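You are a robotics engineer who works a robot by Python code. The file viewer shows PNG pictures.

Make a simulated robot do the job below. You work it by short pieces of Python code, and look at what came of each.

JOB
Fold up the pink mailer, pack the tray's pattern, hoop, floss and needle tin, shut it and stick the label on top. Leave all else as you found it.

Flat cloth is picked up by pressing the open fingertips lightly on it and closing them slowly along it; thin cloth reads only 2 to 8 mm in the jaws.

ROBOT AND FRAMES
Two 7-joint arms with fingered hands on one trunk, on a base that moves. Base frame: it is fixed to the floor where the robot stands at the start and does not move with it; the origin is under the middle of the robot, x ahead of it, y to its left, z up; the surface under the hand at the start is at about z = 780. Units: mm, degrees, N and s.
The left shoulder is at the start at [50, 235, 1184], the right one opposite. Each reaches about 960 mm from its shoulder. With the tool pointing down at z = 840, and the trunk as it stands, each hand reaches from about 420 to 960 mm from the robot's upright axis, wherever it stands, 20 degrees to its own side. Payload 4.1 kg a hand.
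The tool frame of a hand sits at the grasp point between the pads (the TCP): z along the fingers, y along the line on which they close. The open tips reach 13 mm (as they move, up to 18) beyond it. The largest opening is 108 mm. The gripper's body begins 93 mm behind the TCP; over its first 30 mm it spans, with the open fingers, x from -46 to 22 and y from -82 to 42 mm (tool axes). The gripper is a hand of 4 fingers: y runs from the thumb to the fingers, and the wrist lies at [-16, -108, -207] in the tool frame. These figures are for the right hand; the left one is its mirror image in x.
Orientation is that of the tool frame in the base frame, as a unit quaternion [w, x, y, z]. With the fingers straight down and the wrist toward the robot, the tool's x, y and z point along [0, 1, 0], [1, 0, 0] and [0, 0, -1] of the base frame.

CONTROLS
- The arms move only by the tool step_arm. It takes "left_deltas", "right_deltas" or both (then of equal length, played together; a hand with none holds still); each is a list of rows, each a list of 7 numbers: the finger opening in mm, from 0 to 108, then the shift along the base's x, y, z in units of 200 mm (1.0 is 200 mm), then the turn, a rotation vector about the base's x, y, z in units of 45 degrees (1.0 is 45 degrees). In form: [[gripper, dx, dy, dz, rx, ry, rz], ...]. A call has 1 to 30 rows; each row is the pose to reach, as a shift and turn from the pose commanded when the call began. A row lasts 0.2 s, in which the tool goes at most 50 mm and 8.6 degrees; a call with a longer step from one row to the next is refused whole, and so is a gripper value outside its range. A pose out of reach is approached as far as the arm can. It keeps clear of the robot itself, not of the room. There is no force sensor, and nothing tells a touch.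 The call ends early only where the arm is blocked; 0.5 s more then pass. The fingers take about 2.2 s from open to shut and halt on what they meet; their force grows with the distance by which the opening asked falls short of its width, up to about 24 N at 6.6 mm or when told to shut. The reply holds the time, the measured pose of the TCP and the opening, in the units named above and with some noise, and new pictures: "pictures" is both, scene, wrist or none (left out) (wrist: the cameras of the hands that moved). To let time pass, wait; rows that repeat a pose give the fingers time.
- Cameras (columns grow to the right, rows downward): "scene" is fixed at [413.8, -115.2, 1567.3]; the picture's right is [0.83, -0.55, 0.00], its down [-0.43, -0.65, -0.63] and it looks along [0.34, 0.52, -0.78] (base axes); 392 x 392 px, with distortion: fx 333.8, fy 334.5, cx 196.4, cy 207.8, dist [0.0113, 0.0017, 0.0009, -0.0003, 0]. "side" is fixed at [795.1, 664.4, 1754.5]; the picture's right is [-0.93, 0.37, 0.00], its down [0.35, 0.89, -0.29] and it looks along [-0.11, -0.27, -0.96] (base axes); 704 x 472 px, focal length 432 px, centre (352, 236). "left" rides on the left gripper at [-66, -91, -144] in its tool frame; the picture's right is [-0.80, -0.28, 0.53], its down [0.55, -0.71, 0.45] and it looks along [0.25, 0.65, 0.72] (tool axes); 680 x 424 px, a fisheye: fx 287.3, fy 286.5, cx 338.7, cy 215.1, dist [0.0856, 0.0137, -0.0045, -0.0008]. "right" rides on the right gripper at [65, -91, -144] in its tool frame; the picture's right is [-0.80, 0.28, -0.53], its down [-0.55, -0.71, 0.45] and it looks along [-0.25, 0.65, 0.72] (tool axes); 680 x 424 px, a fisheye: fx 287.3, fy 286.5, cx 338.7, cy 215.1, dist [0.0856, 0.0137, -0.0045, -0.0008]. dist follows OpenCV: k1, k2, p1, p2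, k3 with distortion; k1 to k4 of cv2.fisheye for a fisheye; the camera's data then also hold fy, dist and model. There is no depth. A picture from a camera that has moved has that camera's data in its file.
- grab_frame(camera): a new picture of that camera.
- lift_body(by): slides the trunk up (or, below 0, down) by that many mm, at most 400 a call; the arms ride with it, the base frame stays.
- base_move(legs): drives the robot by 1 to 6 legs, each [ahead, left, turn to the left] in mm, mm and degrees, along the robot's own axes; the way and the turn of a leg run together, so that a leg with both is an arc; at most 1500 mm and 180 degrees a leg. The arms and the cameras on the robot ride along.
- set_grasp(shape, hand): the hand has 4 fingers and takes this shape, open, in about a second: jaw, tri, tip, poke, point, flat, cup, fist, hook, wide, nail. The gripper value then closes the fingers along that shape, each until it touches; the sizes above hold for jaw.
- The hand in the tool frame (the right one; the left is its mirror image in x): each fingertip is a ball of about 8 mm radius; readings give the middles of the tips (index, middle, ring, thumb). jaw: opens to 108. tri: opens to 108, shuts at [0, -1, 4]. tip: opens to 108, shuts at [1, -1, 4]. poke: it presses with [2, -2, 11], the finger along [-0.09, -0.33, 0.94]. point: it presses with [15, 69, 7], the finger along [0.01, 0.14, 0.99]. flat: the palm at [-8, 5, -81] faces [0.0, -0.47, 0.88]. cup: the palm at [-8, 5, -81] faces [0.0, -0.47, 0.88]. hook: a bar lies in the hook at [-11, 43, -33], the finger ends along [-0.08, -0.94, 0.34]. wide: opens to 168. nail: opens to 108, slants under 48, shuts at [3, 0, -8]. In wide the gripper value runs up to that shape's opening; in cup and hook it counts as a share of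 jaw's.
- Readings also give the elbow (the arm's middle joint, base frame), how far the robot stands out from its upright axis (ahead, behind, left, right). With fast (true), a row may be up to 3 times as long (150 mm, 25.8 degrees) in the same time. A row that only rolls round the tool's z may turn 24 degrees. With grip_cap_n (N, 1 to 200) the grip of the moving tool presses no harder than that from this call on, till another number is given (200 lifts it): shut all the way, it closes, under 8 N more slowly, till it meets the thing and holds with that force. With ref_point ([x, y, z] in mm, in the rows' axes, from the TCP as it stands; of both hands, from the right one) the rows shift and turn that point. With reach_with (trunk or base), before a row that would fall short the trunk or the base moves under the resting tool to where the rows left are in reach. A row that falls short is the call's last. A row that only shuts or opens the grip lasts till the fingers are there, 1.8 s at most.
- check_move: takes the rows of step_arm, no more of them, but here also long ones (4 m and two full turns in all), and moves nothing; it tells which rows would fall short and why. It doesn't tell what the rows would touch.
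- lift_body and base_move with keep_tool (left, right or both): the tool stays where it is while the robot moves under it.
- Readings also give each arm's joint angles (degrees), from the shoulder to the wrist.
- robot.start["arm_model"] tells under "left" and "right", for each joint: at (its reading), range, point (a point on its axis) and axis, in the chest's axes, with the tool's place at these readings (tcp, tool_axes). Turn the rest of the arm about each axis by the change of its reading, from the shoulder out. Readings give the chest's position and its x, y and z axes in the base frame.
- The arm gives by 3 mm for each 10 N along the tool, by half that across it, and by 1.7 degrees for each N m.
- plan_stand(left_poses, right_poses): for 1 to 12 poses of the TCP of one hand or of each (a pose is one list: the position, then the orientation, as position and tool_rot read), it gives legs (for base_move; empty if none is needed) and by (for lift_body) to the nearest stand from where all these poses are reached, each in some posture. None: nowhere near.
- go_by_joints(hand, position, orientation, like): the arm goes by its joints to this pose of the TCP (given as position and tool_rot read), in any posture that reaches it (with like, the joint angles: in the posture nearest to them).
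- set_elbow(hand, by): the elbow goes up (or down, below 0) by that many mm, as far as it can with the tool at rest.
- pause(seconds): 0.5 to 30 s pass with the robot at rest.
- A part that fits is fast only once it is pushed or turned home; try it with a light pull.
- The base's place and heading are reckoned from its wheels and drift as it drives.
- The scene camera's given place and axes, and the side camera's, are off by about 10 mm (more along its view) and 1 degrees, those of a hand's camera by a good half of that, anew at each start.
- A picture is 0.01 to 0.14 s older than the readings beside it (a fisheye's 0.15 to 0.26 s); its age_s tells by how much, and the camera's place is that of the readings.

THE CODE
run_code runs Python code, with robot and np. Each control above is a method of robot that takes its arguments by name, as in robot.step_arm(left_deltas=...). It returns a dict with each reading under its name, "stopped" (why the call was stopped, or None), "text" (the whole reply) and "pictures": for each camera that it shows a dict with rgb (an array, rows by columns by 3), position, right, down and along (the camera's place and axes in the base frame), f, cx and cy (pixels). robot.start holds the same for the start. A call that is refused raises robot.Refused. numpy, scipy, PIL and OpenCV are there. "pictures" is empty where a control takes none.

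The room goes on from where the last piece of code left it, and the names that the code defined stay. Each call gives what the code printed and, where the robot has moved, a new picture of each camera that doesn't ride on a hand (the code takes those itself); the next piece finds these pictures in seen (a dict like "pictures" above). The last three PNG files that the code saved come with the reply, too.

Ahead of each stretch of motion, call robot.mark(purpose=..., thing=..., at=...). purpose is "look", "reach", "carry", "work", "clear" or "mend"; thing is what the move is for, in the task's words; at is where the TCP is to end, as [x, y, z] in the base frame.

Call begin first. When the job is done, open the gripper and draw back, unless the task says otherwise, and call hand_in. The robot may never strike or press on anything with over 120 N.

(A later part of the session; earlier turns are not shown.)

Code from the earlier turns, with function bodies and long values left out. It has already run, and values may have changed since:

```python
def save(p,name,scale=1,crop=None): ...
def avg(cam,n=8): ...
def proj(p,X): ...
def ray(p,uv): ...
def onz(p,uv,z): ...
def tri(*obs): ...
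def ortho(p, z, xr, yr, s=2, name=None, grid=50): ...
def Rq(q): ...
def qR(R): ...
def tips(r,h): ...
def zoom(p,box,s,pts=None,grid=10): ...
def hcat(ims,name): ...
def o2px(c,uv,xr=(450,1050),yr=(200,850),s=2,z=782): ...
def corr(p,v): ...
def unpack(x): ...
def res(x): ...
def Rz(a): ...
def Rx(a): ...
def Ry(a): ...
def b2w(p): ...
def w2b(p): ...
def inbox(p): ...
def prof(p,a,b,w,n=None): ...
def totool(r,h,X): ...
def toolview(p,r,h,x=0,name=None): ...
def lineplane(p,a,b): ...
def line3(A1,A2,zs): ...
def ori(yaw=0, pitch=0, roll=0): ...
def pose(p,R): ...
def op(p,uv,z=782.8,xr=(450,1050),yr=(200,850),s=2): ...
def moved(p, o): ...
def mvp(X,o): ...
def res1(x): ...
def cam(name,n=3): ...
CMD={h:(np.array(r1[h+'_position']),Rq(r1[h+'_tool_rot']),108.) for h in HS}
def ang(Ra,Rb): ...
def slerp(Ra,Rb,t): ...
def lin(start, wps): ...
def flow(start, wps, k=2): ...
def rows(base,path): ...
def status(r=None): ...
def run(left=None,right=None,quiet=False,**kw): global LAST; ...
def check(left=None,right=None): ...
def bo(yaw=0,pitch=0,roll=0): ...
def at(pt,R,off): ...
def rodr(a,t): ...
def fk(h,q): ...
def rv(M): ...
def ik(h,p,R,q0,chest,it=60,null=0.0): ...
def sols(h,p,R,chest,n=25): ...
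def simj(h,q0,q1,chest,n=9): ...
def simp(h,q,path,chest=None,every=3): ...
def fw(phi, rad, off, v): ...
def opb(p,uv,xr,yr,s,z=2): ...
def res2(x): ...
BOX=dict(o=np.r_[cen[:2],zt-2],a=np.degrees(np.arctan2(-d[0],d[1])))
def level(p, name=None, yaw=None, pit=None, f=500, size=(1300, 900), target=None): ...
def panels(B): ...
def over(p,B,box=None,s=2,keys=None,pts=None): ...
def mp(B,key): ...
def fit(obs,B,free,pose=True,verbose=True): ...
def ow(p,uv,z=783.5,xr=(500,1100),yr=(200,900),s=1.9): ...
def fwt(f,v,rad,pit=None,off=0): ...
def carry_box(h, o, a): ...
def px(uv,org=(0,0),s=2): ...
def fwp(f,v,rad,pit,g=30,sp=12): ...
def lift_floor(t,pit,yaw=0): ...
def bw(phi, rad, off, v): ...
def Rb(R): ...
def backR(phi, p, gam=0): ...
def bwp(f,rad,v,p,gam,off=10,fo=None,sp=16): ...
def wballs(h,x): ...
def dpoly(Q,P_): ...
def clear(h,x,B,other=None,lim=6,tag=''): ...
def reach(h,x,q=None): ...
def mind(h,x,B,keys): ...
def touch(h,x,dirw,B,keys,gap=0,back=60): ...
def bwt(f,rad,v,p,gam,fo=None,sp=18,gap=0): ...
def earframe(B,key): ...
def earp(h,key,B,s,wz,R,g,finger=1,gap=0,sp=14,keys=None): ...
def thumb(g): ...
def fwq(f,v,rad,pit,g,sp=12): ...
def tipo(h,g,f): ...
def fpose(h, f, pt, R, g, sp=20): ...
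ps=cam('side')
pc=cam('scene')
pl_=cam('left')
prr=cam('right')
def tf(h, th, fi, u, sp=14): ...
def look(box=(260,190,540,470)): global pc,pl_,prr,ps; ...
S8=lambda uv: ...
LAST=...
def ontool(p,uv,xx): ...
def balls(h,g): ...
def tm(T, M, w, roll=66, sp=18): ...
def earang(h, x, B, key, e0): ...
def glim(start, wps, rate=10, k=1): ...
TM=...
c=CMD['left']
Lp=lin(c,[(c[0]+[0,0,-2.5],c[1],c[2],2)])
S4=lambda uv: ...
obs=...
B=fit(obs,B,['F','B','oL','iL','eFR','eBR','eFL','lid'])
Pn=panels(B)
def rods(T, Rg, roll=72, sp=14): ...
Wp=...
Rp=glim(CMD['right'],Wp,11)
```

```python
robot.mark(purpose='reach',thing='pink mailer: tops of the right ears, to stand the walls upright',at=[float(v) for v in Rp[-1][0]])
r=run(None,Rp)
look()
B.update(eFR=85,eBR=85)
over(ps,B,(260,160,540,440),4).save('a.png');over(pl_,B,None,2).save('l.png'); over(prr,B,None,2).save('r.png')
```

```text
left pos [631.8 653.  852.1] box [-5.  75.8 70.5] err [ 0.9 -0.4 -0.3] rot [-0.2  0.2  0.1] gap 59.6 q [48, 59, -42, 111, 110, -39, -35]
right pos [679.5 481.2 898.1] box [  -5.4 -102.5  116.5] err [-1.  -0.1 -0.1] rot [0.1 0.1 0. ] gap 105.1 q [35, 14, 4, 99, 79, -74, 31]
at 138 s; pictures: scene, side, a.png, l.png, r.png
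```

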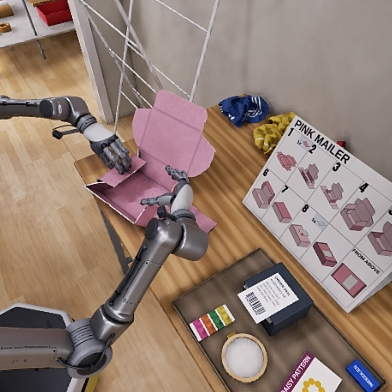

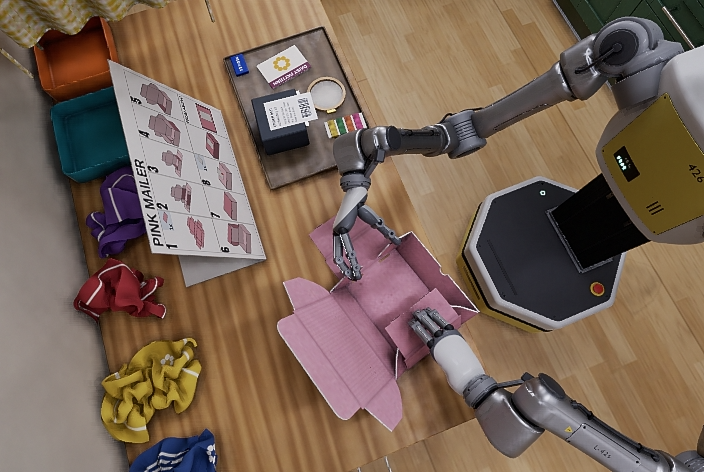

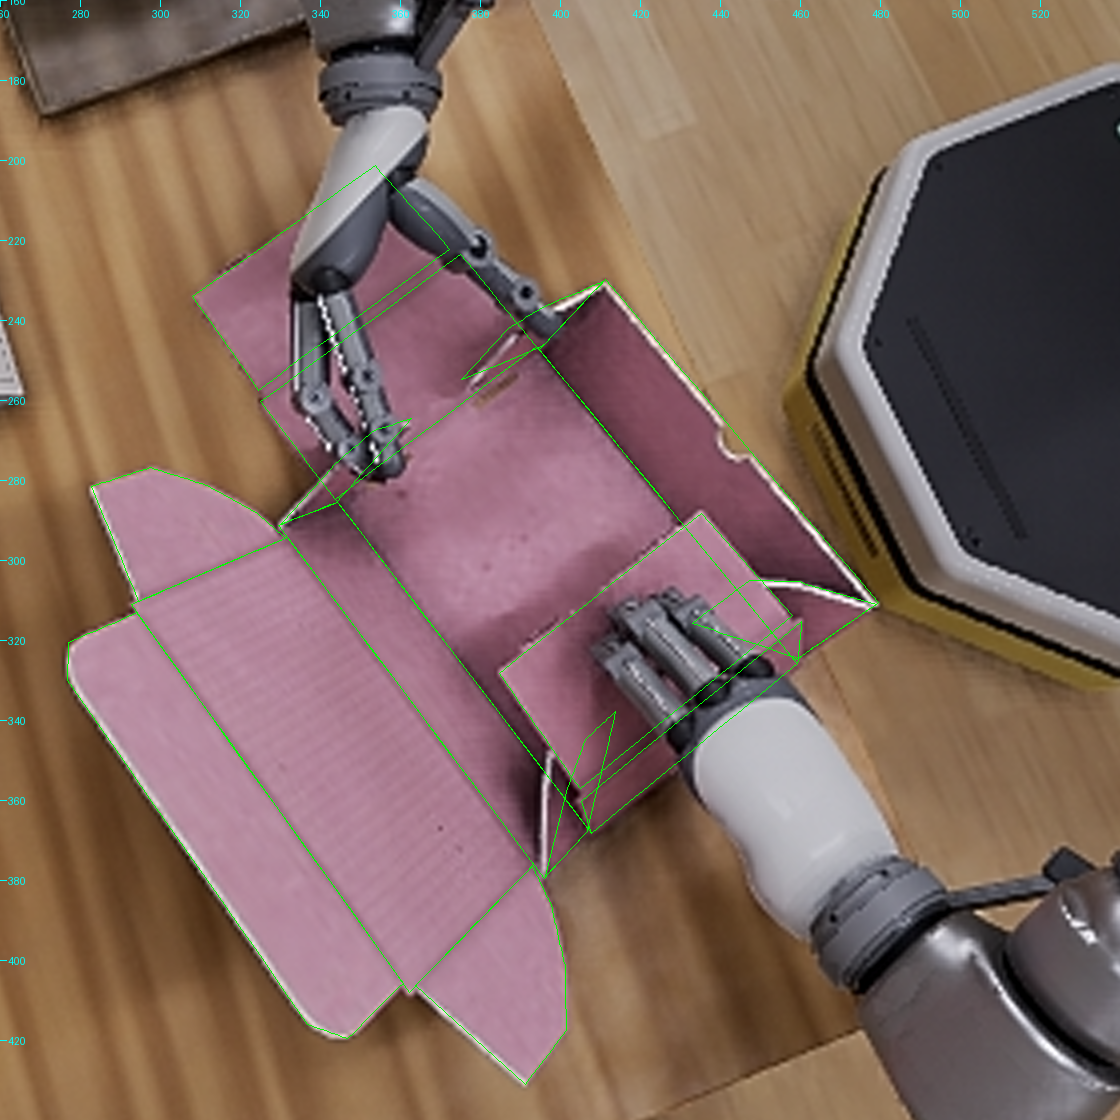

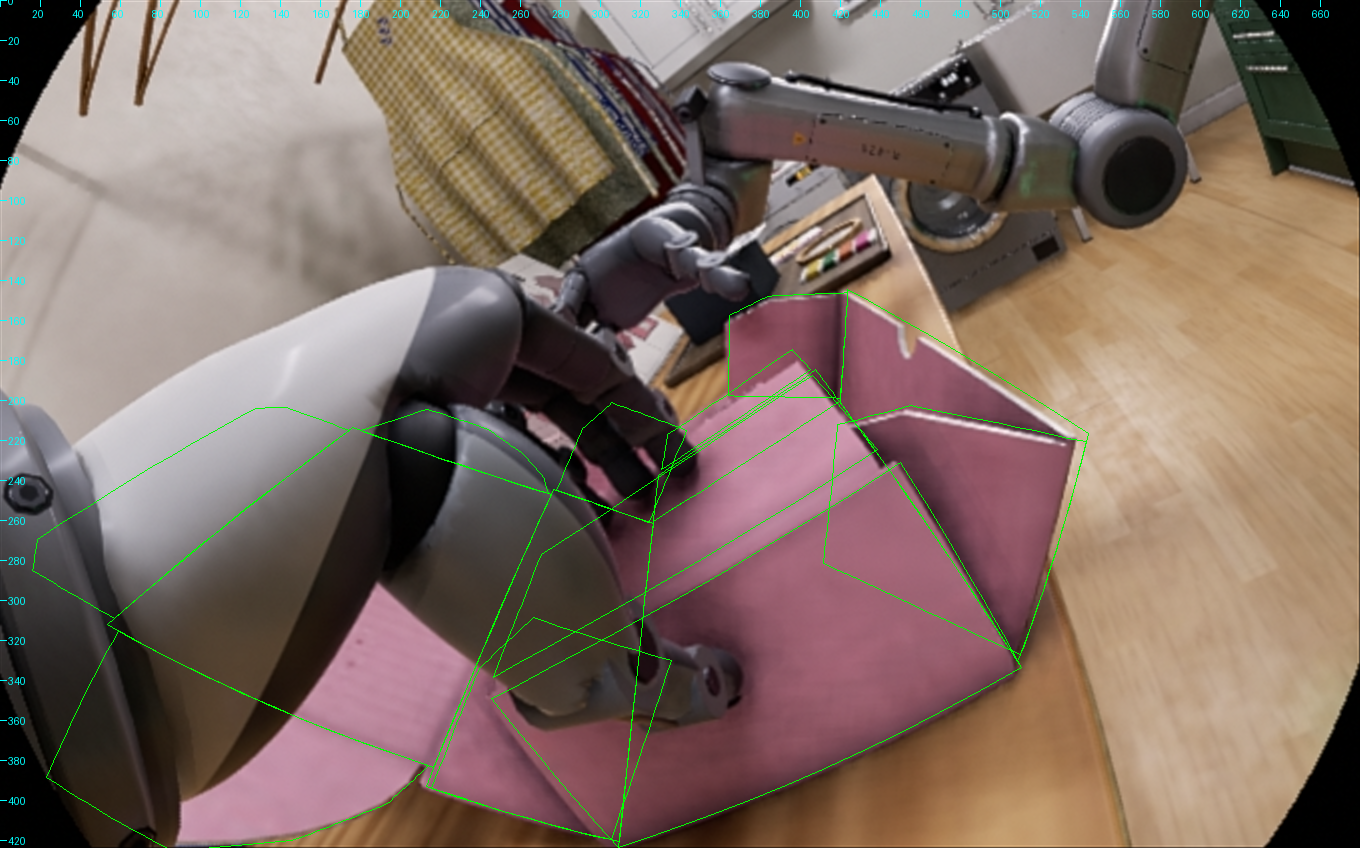

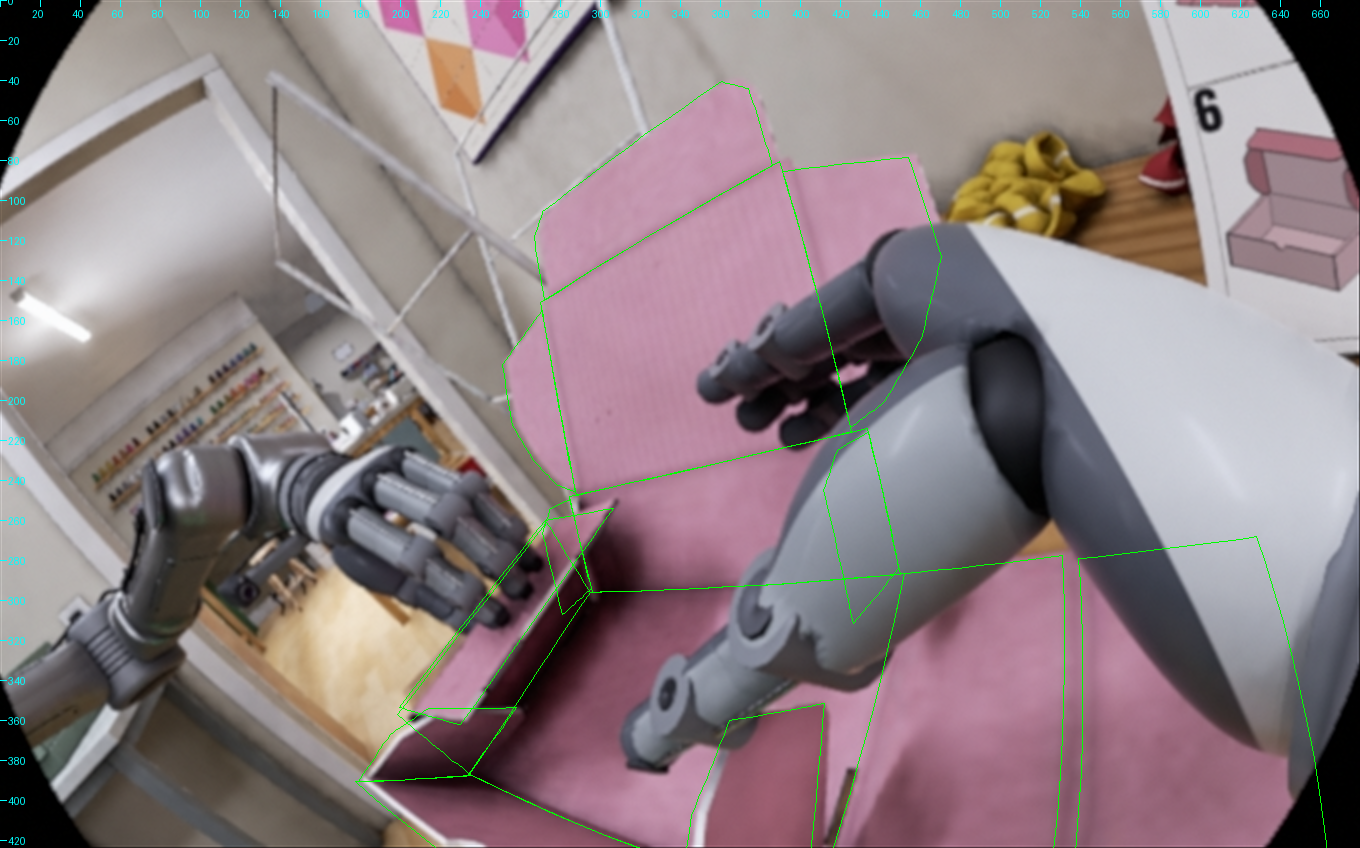

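```python
B.update(eFR=90,eBR=86,F=56)
def fd(h,x,B,key,pre):
    Q,r,nm=wballs(h,x);i=[j for j,n in enumerate(nm) if n[0] in pre and n not in('bracket',)];Qb=w2b(Q[i]);r=r[i]
    # denser balls
    Q2=np.concatenate([Qb,(Qb[:-1]+Qb[1:])/2]);r2=np.r_[r,(r[:-1]+r[1:])/2]
    return (dpoly(Q2,panels(B)[key])-r2).min()
def onears(Bx,uF,uB,v=-100,dz=0):
    wT=wR=100.
    for it in range(12):
        x=rods((-uF,v,wT),(uB,v-2,wR));wT-=0.9*fd('right',x,Bx,'eFR','t');wR-=0.9*fd('right',x,Bx,'eBR','r')
    return rods((-uF,v,wT+dz),(uB,v-2,wR+dz)),wT,wR
seq=[]
for F_,B_,u in[(56,58,60),(64,65,55),(72,72,48),(80,80,39),(88,88,29)]:
    Bx=dict(B,F=F_,B=B_,lid=0);x,wT,wR=onears(Bx,u,u);seq.append(x)
    clear('right',x,Bx,lim=4,tag='W %d g%.0f wT %.1f wR %.1f wrist %s'%(F_,x[2],wT,wR,np.round(x[0]+x[1]@[-16,-108,-207])))
Q,r_,nm=wballs('right',seq[-1]);print([(n,np.round(w2b(q)).tolist()) for n,q in zip(nm,Q) if n[0] in 'rt'])
```

```text
W 56 g103 wT 87.2 wR 86.7 wrist [637. 260. 917.] eFR:t2 -1; eBR:r2 -1
W 64 g92 wT 84.9 wR 84.6 wrist [638. 259. 912.] eFR:t2 -1; eBR:r2 -1
W 72 g78 wT 82.9 wR 81.4 wrist [641. 257. 907.] eFR:t2 -1; eBR:r2 -1
W 80 g58 wT 79.4 wR 76.1 wrist [646. 256. 897.] eFR:t2 -1; eBR:r2 -1
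W 88 g36 wT 75.7 wR 70.0 wrist [655. 253. 882.] eFR:t2 -1; eBR:r2 -1
[('r0', [38.0, -183.0, 95.0]), ('r0', [42.0, -169.0, 93.0]), ('r0', [47.0, -154.0, 91.0]), ('r1', [52.0, -140.0, 89.0]), ('r1', [49.0, -132.0, 86.0]), ('r1', [45.0, -123.0, 82.0]), ('r2', [42.0, -115.0, 79.0]), ('r2', [38.0, -111.0, 76.0]), ('r2', [33.0, -106.0, 73.0]), ('rtip', [29.0, -102.0, 70.0]), ('t0', [-32.0, -197.0, 111.0]), ('t0', [-37.0, -184.0, 104.0]), ('t0', [-42.0, -170.0, 97.0]), ('t1', [-47.0, -156.0, 90.0]), ('t1', [-45.0, -145.0, 87.0]), ('t1', [-43.0, -134.0, 83.0]), ('t2', [-41.0, -122.0, 79.0]), ('t2', [-37.0, -115.0, 78.0]), ('t2', [-33.0, -107.0, 77.0]), ('ttip', [-29.0, -100.0, 76.0])]
at 138 s; pictures: none, as the robot has not moved
```

```python
def onears(Bx,uF,uB,v=-96,dz=0,roll=76):
    wT=wR=100.
    for it in range(12):
        x=rods((-uF,v,wT),(uB,v-2,wR),roll);wT-=0.9*fd('right',x,Bx,'eFR','t');wR-=0.9*fd('right',x,Bx,'eBR','r')
    return rods((-uF,v,wT+dz),(uB,v-2,wR+dz),roll),wT,wR
seq=[]
for F_,B_,u in[(56,58,60),(64,65,56),(72,72,50),(80,80,43),(87,87,36)]:
    Bx=dict(B,F=F_,B=B_,lid=0);x,wT,wR=onears(Bx,u,u);seq.append(x)
    print('W %d g%.0f wT %.1f wR %.1f wrist %s'%(F_,x[2],wT,wR,np.round(x[0]+x[1]@[-16,-108,-207])))
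Rp=lin(CMD['right'],[seq[0][:3]+(9,)]);n0=len(Rp)
Rp+=[Rp[-1]]
for a_,b_ in zip(seq,seq[1:]): Rp+=lin(a_[:3],[b_[:3]+(np.linalg.norm(b_[0]-a_[0])/1.9,)])
Lp=[CMD['left']]+flow(CMD['left'],[tf('left',(122,53),(60,93),-6,12),tf('left',(133,60),(87,110),-6,12)],1)
print(n0,len(Rp),len(Lp))
robot.mark(purpose='work',thing='pink mailer: press the right ears down so that front and back wall stand upright',at=[float(v) for v in Rp[-1][0]])
r=run(Lp,Rp)
look()
B.update(F=87,B=87,lid=0,oL=82,iL=68,eFL=85,eBL=82)
over(ps,B,(280,180,520,420),5).save('a.png');over(pl_,B,None,2).save('l.png'); over(prr,B,None,2).save('r.png')
```

```text
W 56 g103 wT 86.7 wR 86.7 wrist [636. 261. 902.]
W 64 g95 wT 84.4 wR 84.6 wrist [637. 260. 897.]
W 72 g82 wT 82.0 wR 80.7 wrist [639. 259. 892.]
W 80 g67 wT 78.5 wR 75.6 wrist [643. 258. 885.]
W 87 g52 wT 75.9 wR 71.2 wrist [647. 257. 877.]
2 11 5
left pos [620.4 687.3 868. ] box [ -6.7 111.9  86.4] err [-0.7 -0.2 -1. ] rot [-0.   0.  -0.1] gap 53.5 q [33, 56, -24, 108, 126, -41, -55]
right pos [679.4 489.1 874.7] box [ -3.4 -94.9  93.1] err [0.8 0.3 4.5] rot [-0.3 -0.4 -0.2] gap 48.8 q [34, 13, 5, 93, 86, -72, 19]
at 141 s; pictures: scene, side, a.png, l.png, r.png
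```

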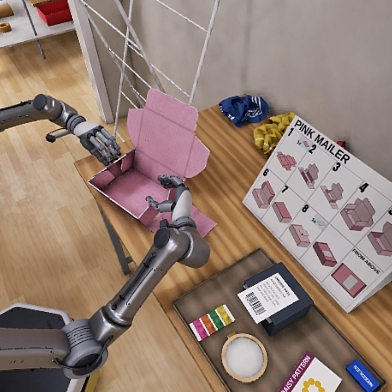

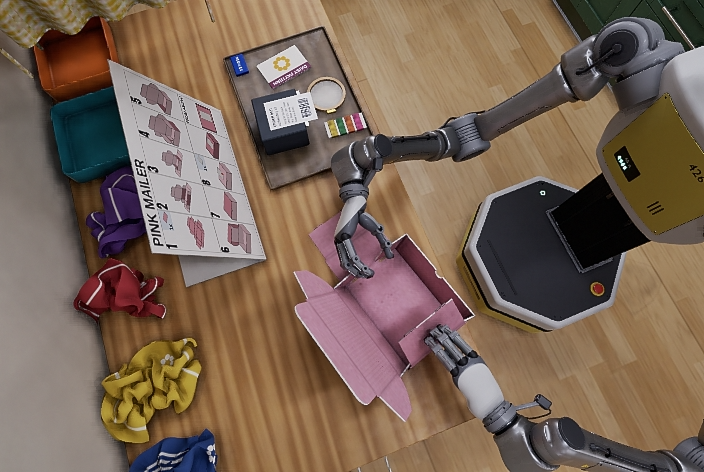

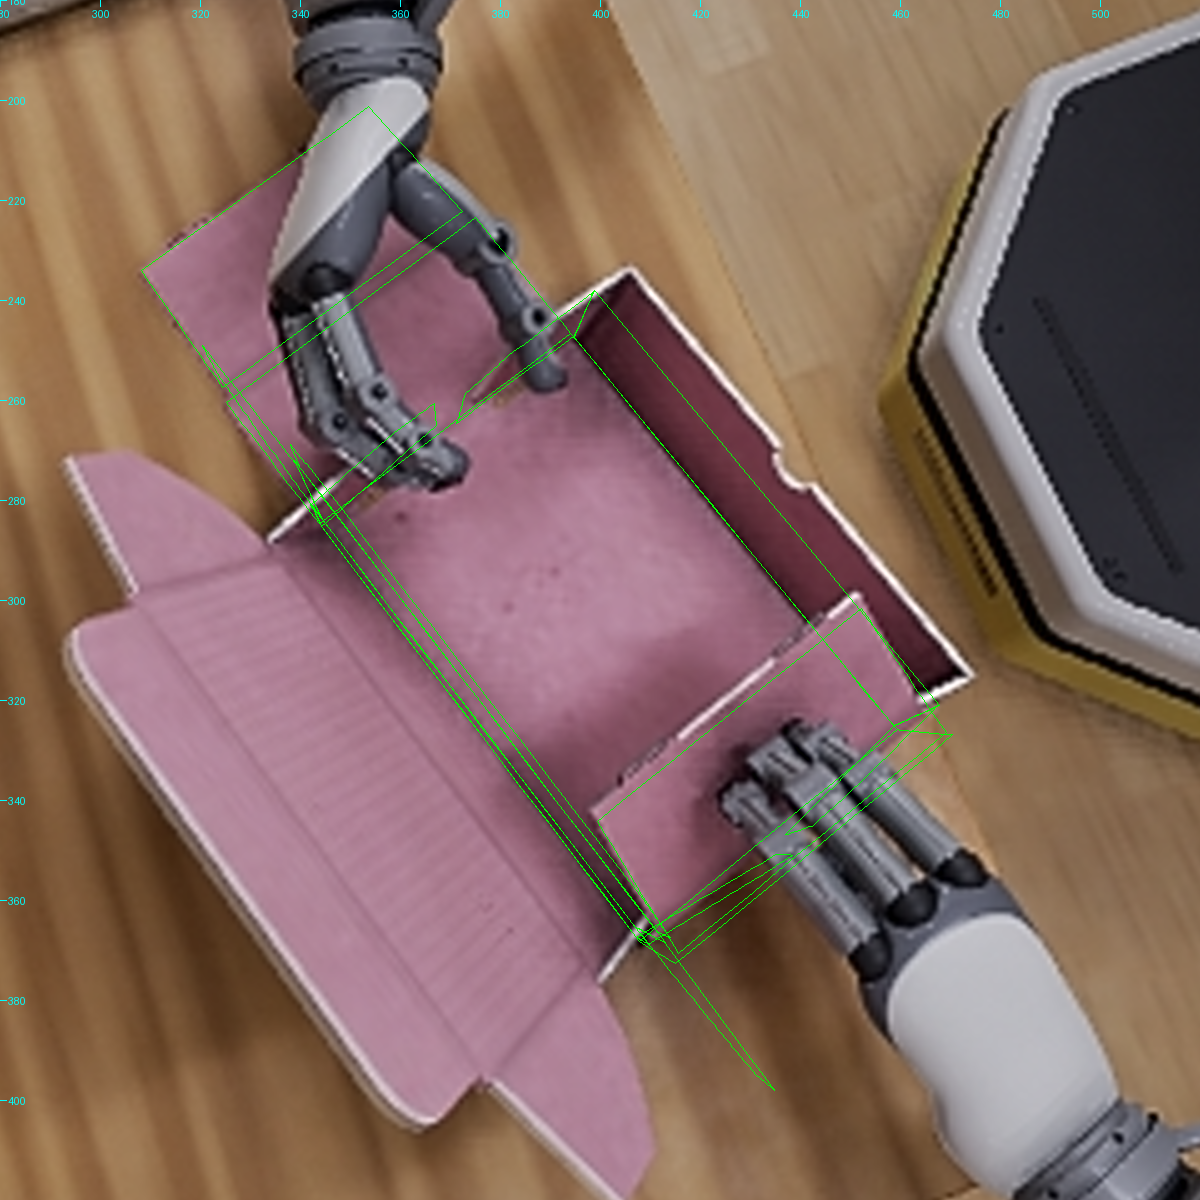

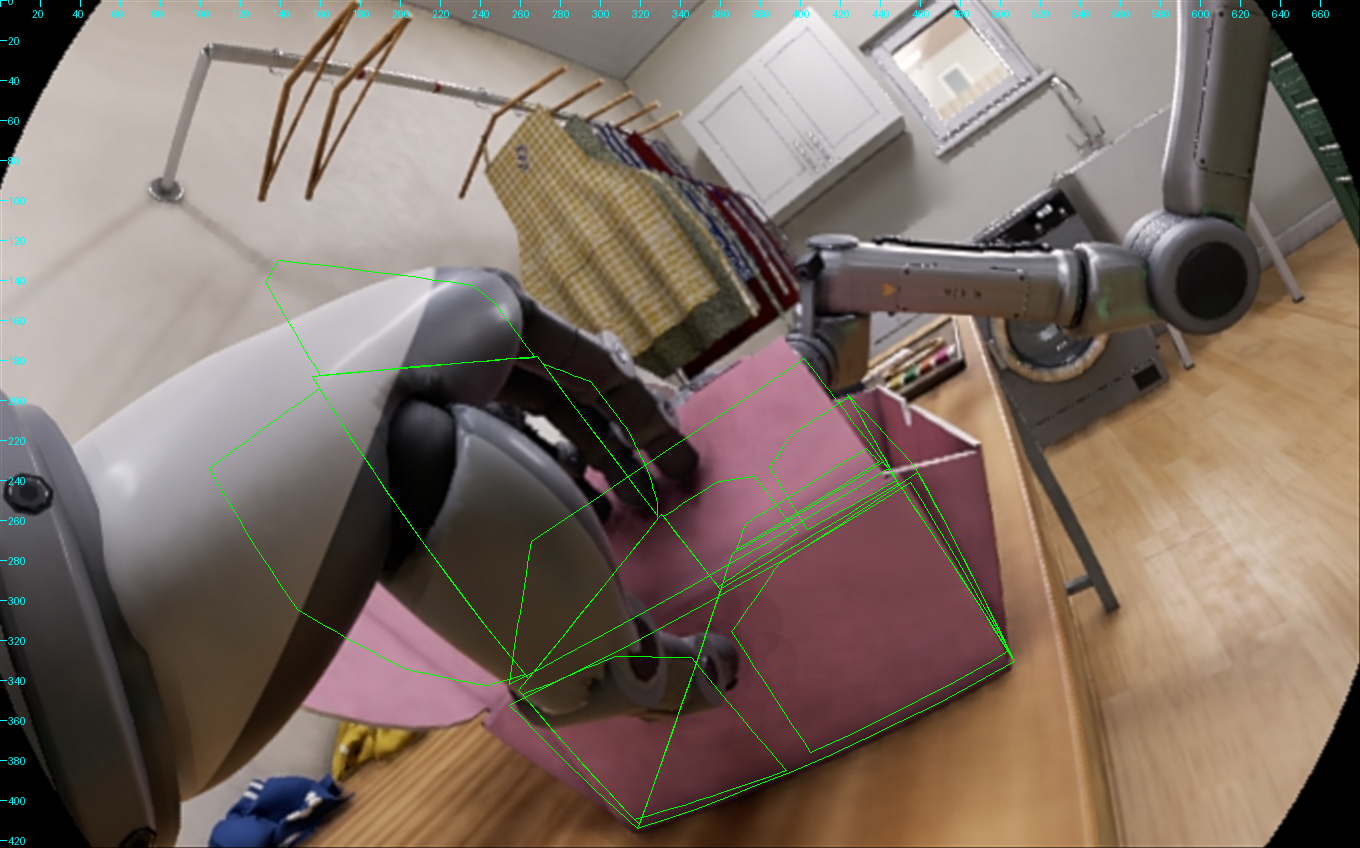

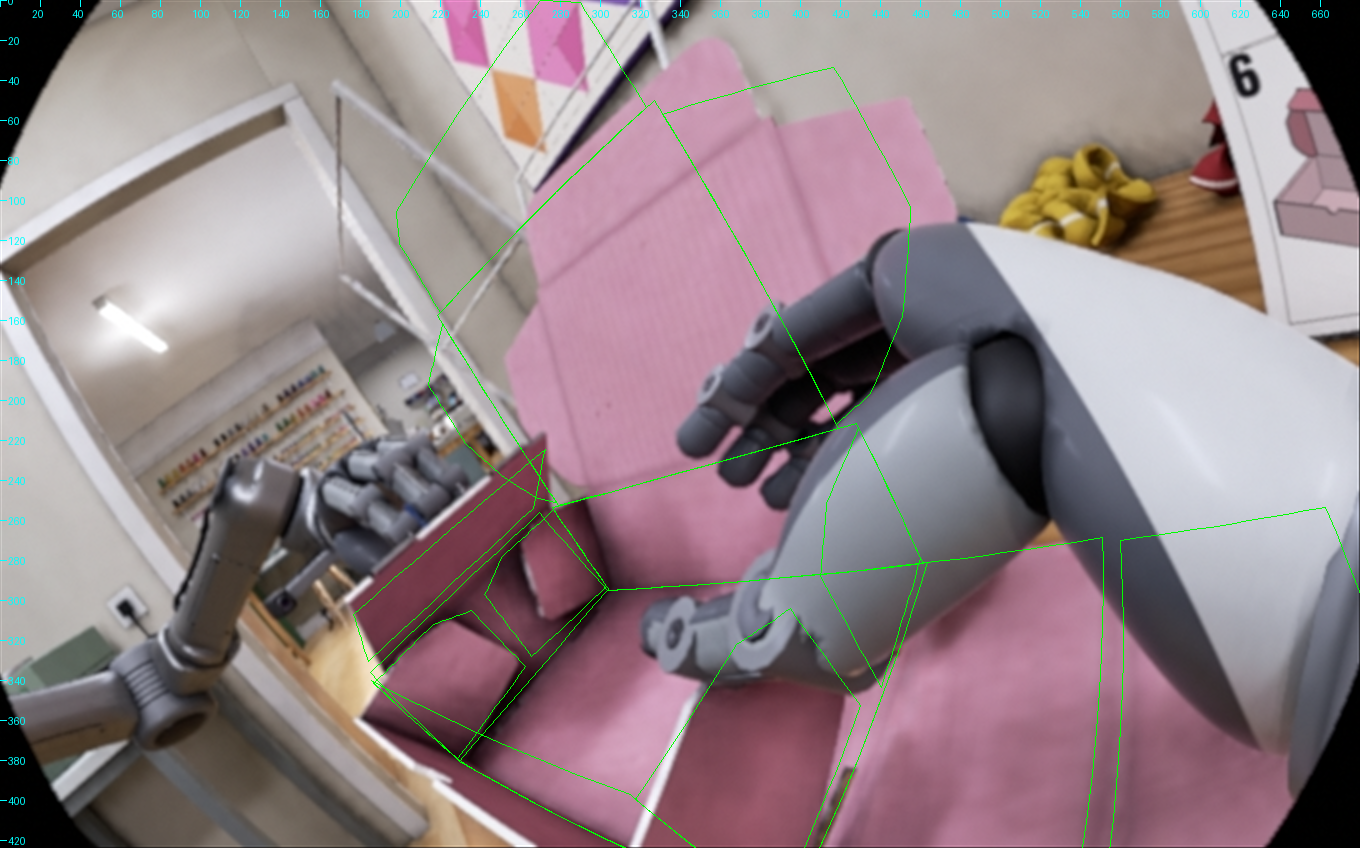

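```python
S5=lambda uv:px(uv,(280,180),5)
obs=[(ps,k,S5(uv)) for k,uv in [(('iR',2),(141,270)),(('F',1),(632,268)),(('F',2),(973,675)),(('iL',1),(857,594)),(('iL',2),(592,809)),(('B',2),(598,981)),(('B',1),(268,541)),(('dR',4),(66,459))]]
obs+=[(prr,k,px(uv)) for k,uv in [(('F',2),(359,718)),(('eFL',1),(520,674)),(('iL',1),(352,587)),(('iL',2),(543,435)),(('eBL',1),(541,617)),(('floor',3),(461,761)),(('floor',2),(610,590))]]
obs+=[(pl_,k,px(uv)) for k,uv in [(('oL',0),(1008,658)),(('oL',1),(903,478)),(('iL',1),(783,338)),(('oL',3),(640,826)),(('F',2),(978,445))]]
B=fit(obs,dict(B,F=75,B=66),['F','B','oL','iL','eFL','eBL','lid'])
print(LAST['right_fingertips'])
for h in('left','right'):print({k:np.round(w2b(v),1) for k,v in zip('imrt',tips(LAST,h))})
Pn=panels(B)
for k in('eFR','eBR','eFL','eBL','iL'):print(k,np.round(Pn[k]).tolist())
over(ps,B,(320,220,420,300),12).save('a.png');over(pc,B,(120,160,220,240),12).save('b.png'); over(prr,B,(150,200,480,424),4).save('r.png')
```

```text
{'o': array([657.9, 581.2, 781.6]), 'a': np.float64(15.502751394843118)} {'F': 69.0, 'B': 66.7, 'eFL': 124.0, 'eFR': 90.0, 'eBL': 105.2, 'lid': -1.1, 'oL': 90.7, 'iL': 50.6, 'eBR': 86.0} 
res [-0.3 -0.  -0.7 -1.5  0.2  0.2 -0.4  0.8 -1.4  0.4 -0.4  0.8 -1.9 -0.3 -0.7 -0.8 -6.  -2.1  4.5 -0.5 -3.8  4.8 -0.8 -1.3  0.2  2.8 -0.1 -0.8 -1.  -0.5  1.2
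  1.7 -1.1 -1.4  1.9  0.3 -1.6  1.   1.9 -1.6]
[[8.9, 32.8, 5.1], [-10.5, 32.3, 3.3], [-25.6, 33.2, -0.1], [-2.1, -30.0, 2.3]]
{'i': array([-17.1,  86.9, 109.3]), 'm': array([  2.9,  85.9, 109.1]), 'r': array([ 18.9,  88.5, 110.1]), 't': array([ -4.2, 133.6,  58.6])}
{'i': array([ 25. , -84.3, 108.8]), 'm': array([ 30. , -90.6,  91.1]), 'r': array([ 35.2, -97.2,  78.1]), 't': array([-32.1, -95.6,  82.6])}
eFR [[-75.0, -113.0, 4.0], [-9.0, -113.0, 29.0], [-28.0, -113.0, 77.0], [-53.0, -113.0, 80.0], [-99.0, -113.0, 66.0]]
eBR [[75.0, -113.0, 4.0], [11.0, -118.0, 32.0], [31.0, -118.0, 79.0], [57.0, -116.0, 80.0], [101.0, -113.0, 65.0]]
eFL [[-75.0, 113.0, 4.0], [-21.0, 73.0, 25.0], [-39.0, 73.0, 72.0], [-61.0, 86.0, 77.0], [-99.0, 113.0, 66.0]]
eBL [[75.0, 113.0, 4.0], [13.0, 94.0, 31.0], [33.0, 94.0, 78.0], [58.0, 100.0, 80.0], [101.0, 113.0, 65.0]]
iL [[-71.0, 111.0, 79.0], [-68.0, 57.0, 123.0], [68.0, 57.0, 123.0], [71.0, 111.0, 79.0]]
at 141 s; pictures: a.png, b.png, r.png
```

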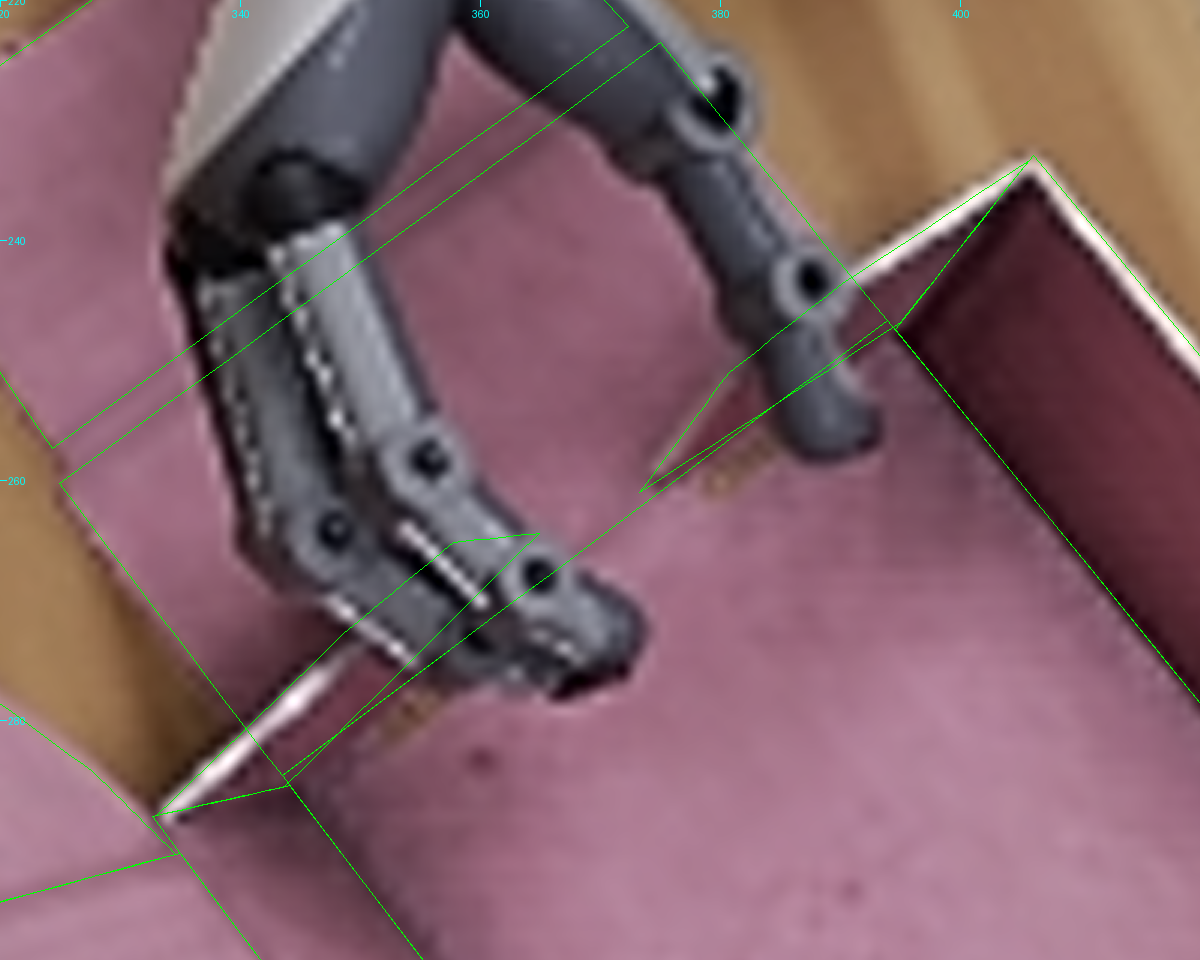

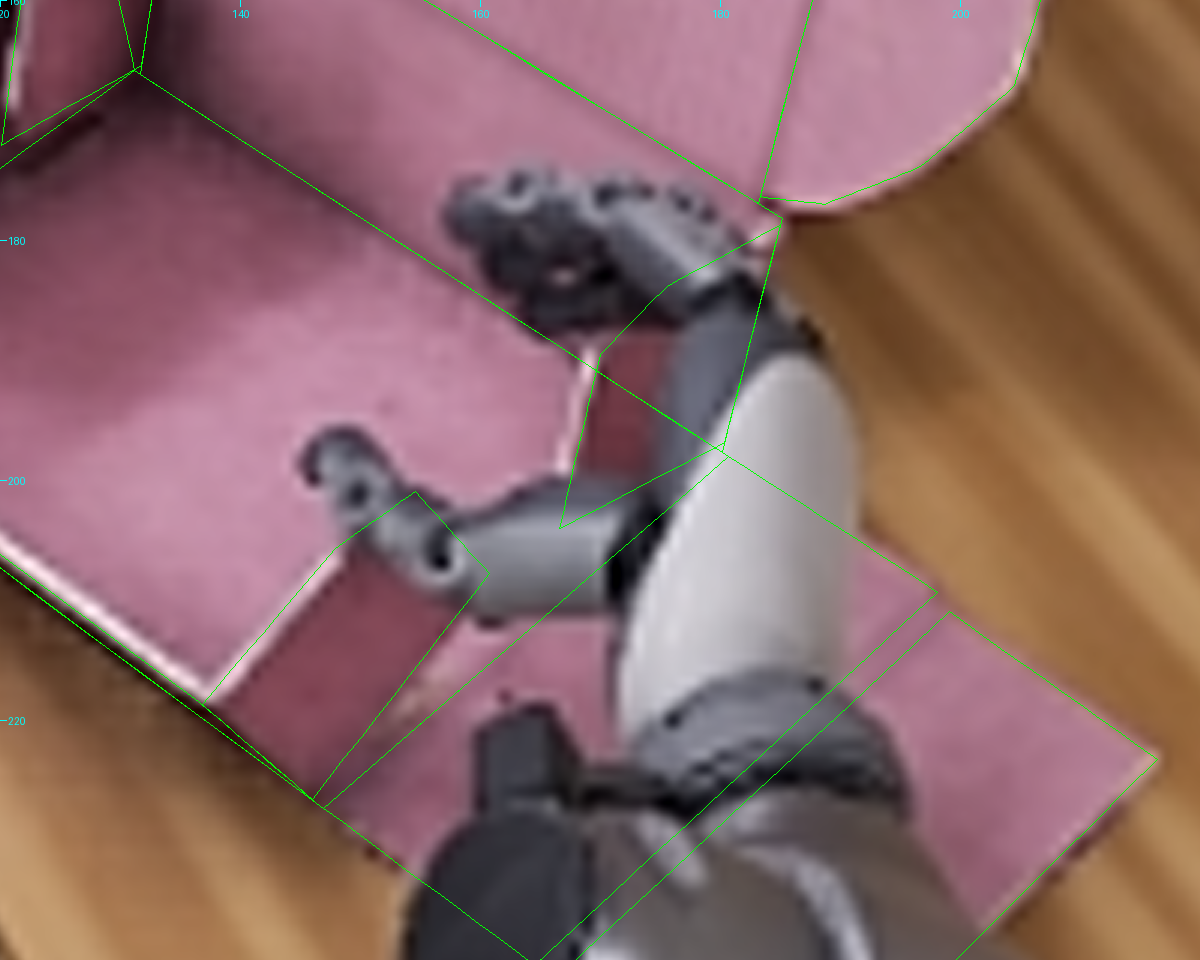

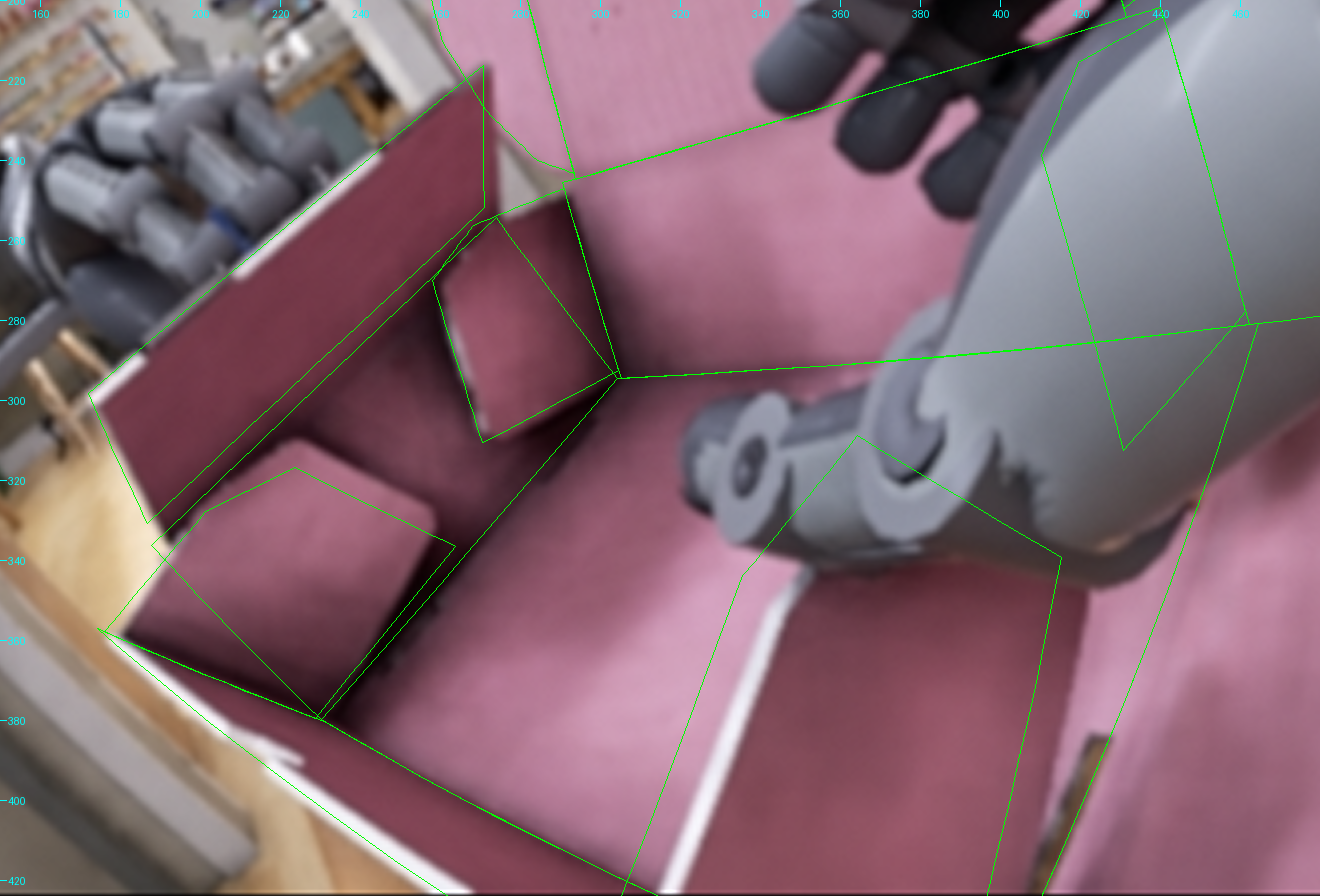

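```python
B.update(eFL=100,eFR=86,eBR=88)
xm=(np.array(LAST['right_position']),Rq(LAST['right_tool_rot']) if Rq(LAST['right_tool_rot']).shape==(3,3) else None,48.8)
print('model gap to ears now',fd('right',xm,B,'eFR','t'),fd('right',xm,B,'eBR','r'))
def cross(x,pre,v):
    Q,r,nm=wballs('right',x);Qb=w2b(Q[[j for j,n in enumerate(nm) if n[0]==pre]]);return np.interp(v,Qb[:,1],Qb[:,0])
print(cross(xm,'t',-115),cross(xm,'r',-115))
def onears(Bx,s,v=-96,dz=0,roll=76):
    tu=lambda W:74+75*np.cos(np.radians(W))-s*np.sin(np.radians(W))
    uF,uB=tu(Bx['F']),tu(Bx['B']);wT=wR=100.
    for it in range(16):
        x=rods((-uF,v,wT),(uB,v-2,wR),roll);wT-=0.9*fd('right',x,Bx,'eFR','t');wR-=0.9*fd('right',x,Bx,'eBR','r')
        uF+=0.8*(tu(Bx['F'])+cross(x,'t',-115));uB+=0.8*(tu(Bx['B'])-cross(x,'r',-115))
    return rods((-uF,v,wT+dz),(uB,v-2,wR+dz),roll),np.round([uF,uB,wT,wR],1)
seq=[]
for F_,B_ in[(69,65),(74,72),(79,78),(84,84),(88,88)]:
    Bx=dict(B,F=F_,B=B_,lid=0);x,inf=onears(Bx,37);seq.append(x)
    clear('right',x,Bx,lim=4,tag='W %d g%.0f %s wrist %s'%(F_,x[2],inf,np.round(x[0]+x[1]@[-16,-108,-207])))
```

```text
model gap to ears now -3.3297723833820063 -4.957478009288638
-44.34409819308242 47.123409127017126
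W 69 g140 [80.8 74.8 73.5 81.4] wrist [631. 270. 891.] eFR:t2 -1; eBR:r2 -1
W 74 g107 [61.8 61.9 76.7 80.1] wrist [635. 260. 891.] eFR:t2 -1; eBR:r2 -1
W 79 g74 [46.  46.3 77.7 77.3] wrist [641. 258. 885.] eFR:t2 -1; eBR:r2 -1
W 84 g47 [35.3 32.9 77.6 73. ] wrist [647. 256. 876.] eFR:t2 -1; eBR:r2 -1
W 88 g31 [29.2 24.7 76.8 69.1] wrist [654. 254. 867.] eFR:t2 -1; eBR:r2 -1
at 141 s; pictures: none, as the robot has not moved
```

```python
seq=[]
for F_,B_,s_ in[(69,65,41),(74,72,41),(79,78,40),(84,84,39),(89,89,38)]:
    Bx=dict(B,F=F_,B=B_,lid=0);x,inf=onears(Bx,s_,dz=-3.0);seq.append(x);print(F_,round(x[2]),inf)
c=CMD['right']
up=(c[0]+[0,0,11],c[1],c[2],11)
ho=(seq[0][0]+[0,0,6],seq[0][1],seq[0][2],20)
Rp=lin(c,[up]);Rp+=glim(Rp[-1],[ho],13,0)
for i,x in enumerate(Rp): clear('right',x,B,lim=2,tag=str(i))
Rp+=[seq[0][:3]]
for a_,b_ in zip(seq,seq[1:]): Rp+=glim(a_[:3],[b_],9,0)
print(len(Rp))
robot.mark(purpose='work',thing='pink mailer: press the right ears down so that front and back wall stand upright',at=[float(v) for v in Rp[-1][0]])
r=run(None,Rp)
look()
B.update(F=88,B=88,lid=0,oL=88,iL=52,eFL=88,eBL=85)
over(ps,B,(280,180,520,420),5).save('a.png');over(pl_,B,None,2,keys=['F','oL','iL','eFL','floor']).save('l.png'); over(prr,B,None,2).save('r.png')
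```

```text
69 125 [71.1 69.9 76.7 82.6]
74 91 [53.6 54.9 78.7 80.6]
79 61 [40.4 40.5 79.2 77. ]
84 41 [33.  30.  78.2 72.6]
89 24 [26.7 21.  77.  67.6]
0 eFR:t2 1; eBR:r2 -0
1 eFR:t2 -0; eBR:r2 -0
2 eFR:t2 -1; eBR:r2 -0
3 eFR:t2 -1; eBR:r2 -1
4 eFR:t2 -0; eBR:r2 -0
5 eFR:t2 0; eBR:r2 1
6 eFR:t2 2
21
left pos [620.6 687.5 868.2] box [ -7.5 112.4  86.6] err [-0.5  0.  -0.8] rot [-0.1  0.1 -0.3] gap 53.4 q [33, 56, -24, 108, 126, -41, -55]
right pos [676.6 486.4 866.5] box [ -7.3 -96.3  84.9] err [ 0.9 -0.4  2.1] rot [-0.2 -0.1  0.1] gap 24.9 q [35, 12, 6, 89, 93, -74, 9]
at 145 s; pictures: scene, side, a.png, l.png, r.png
```

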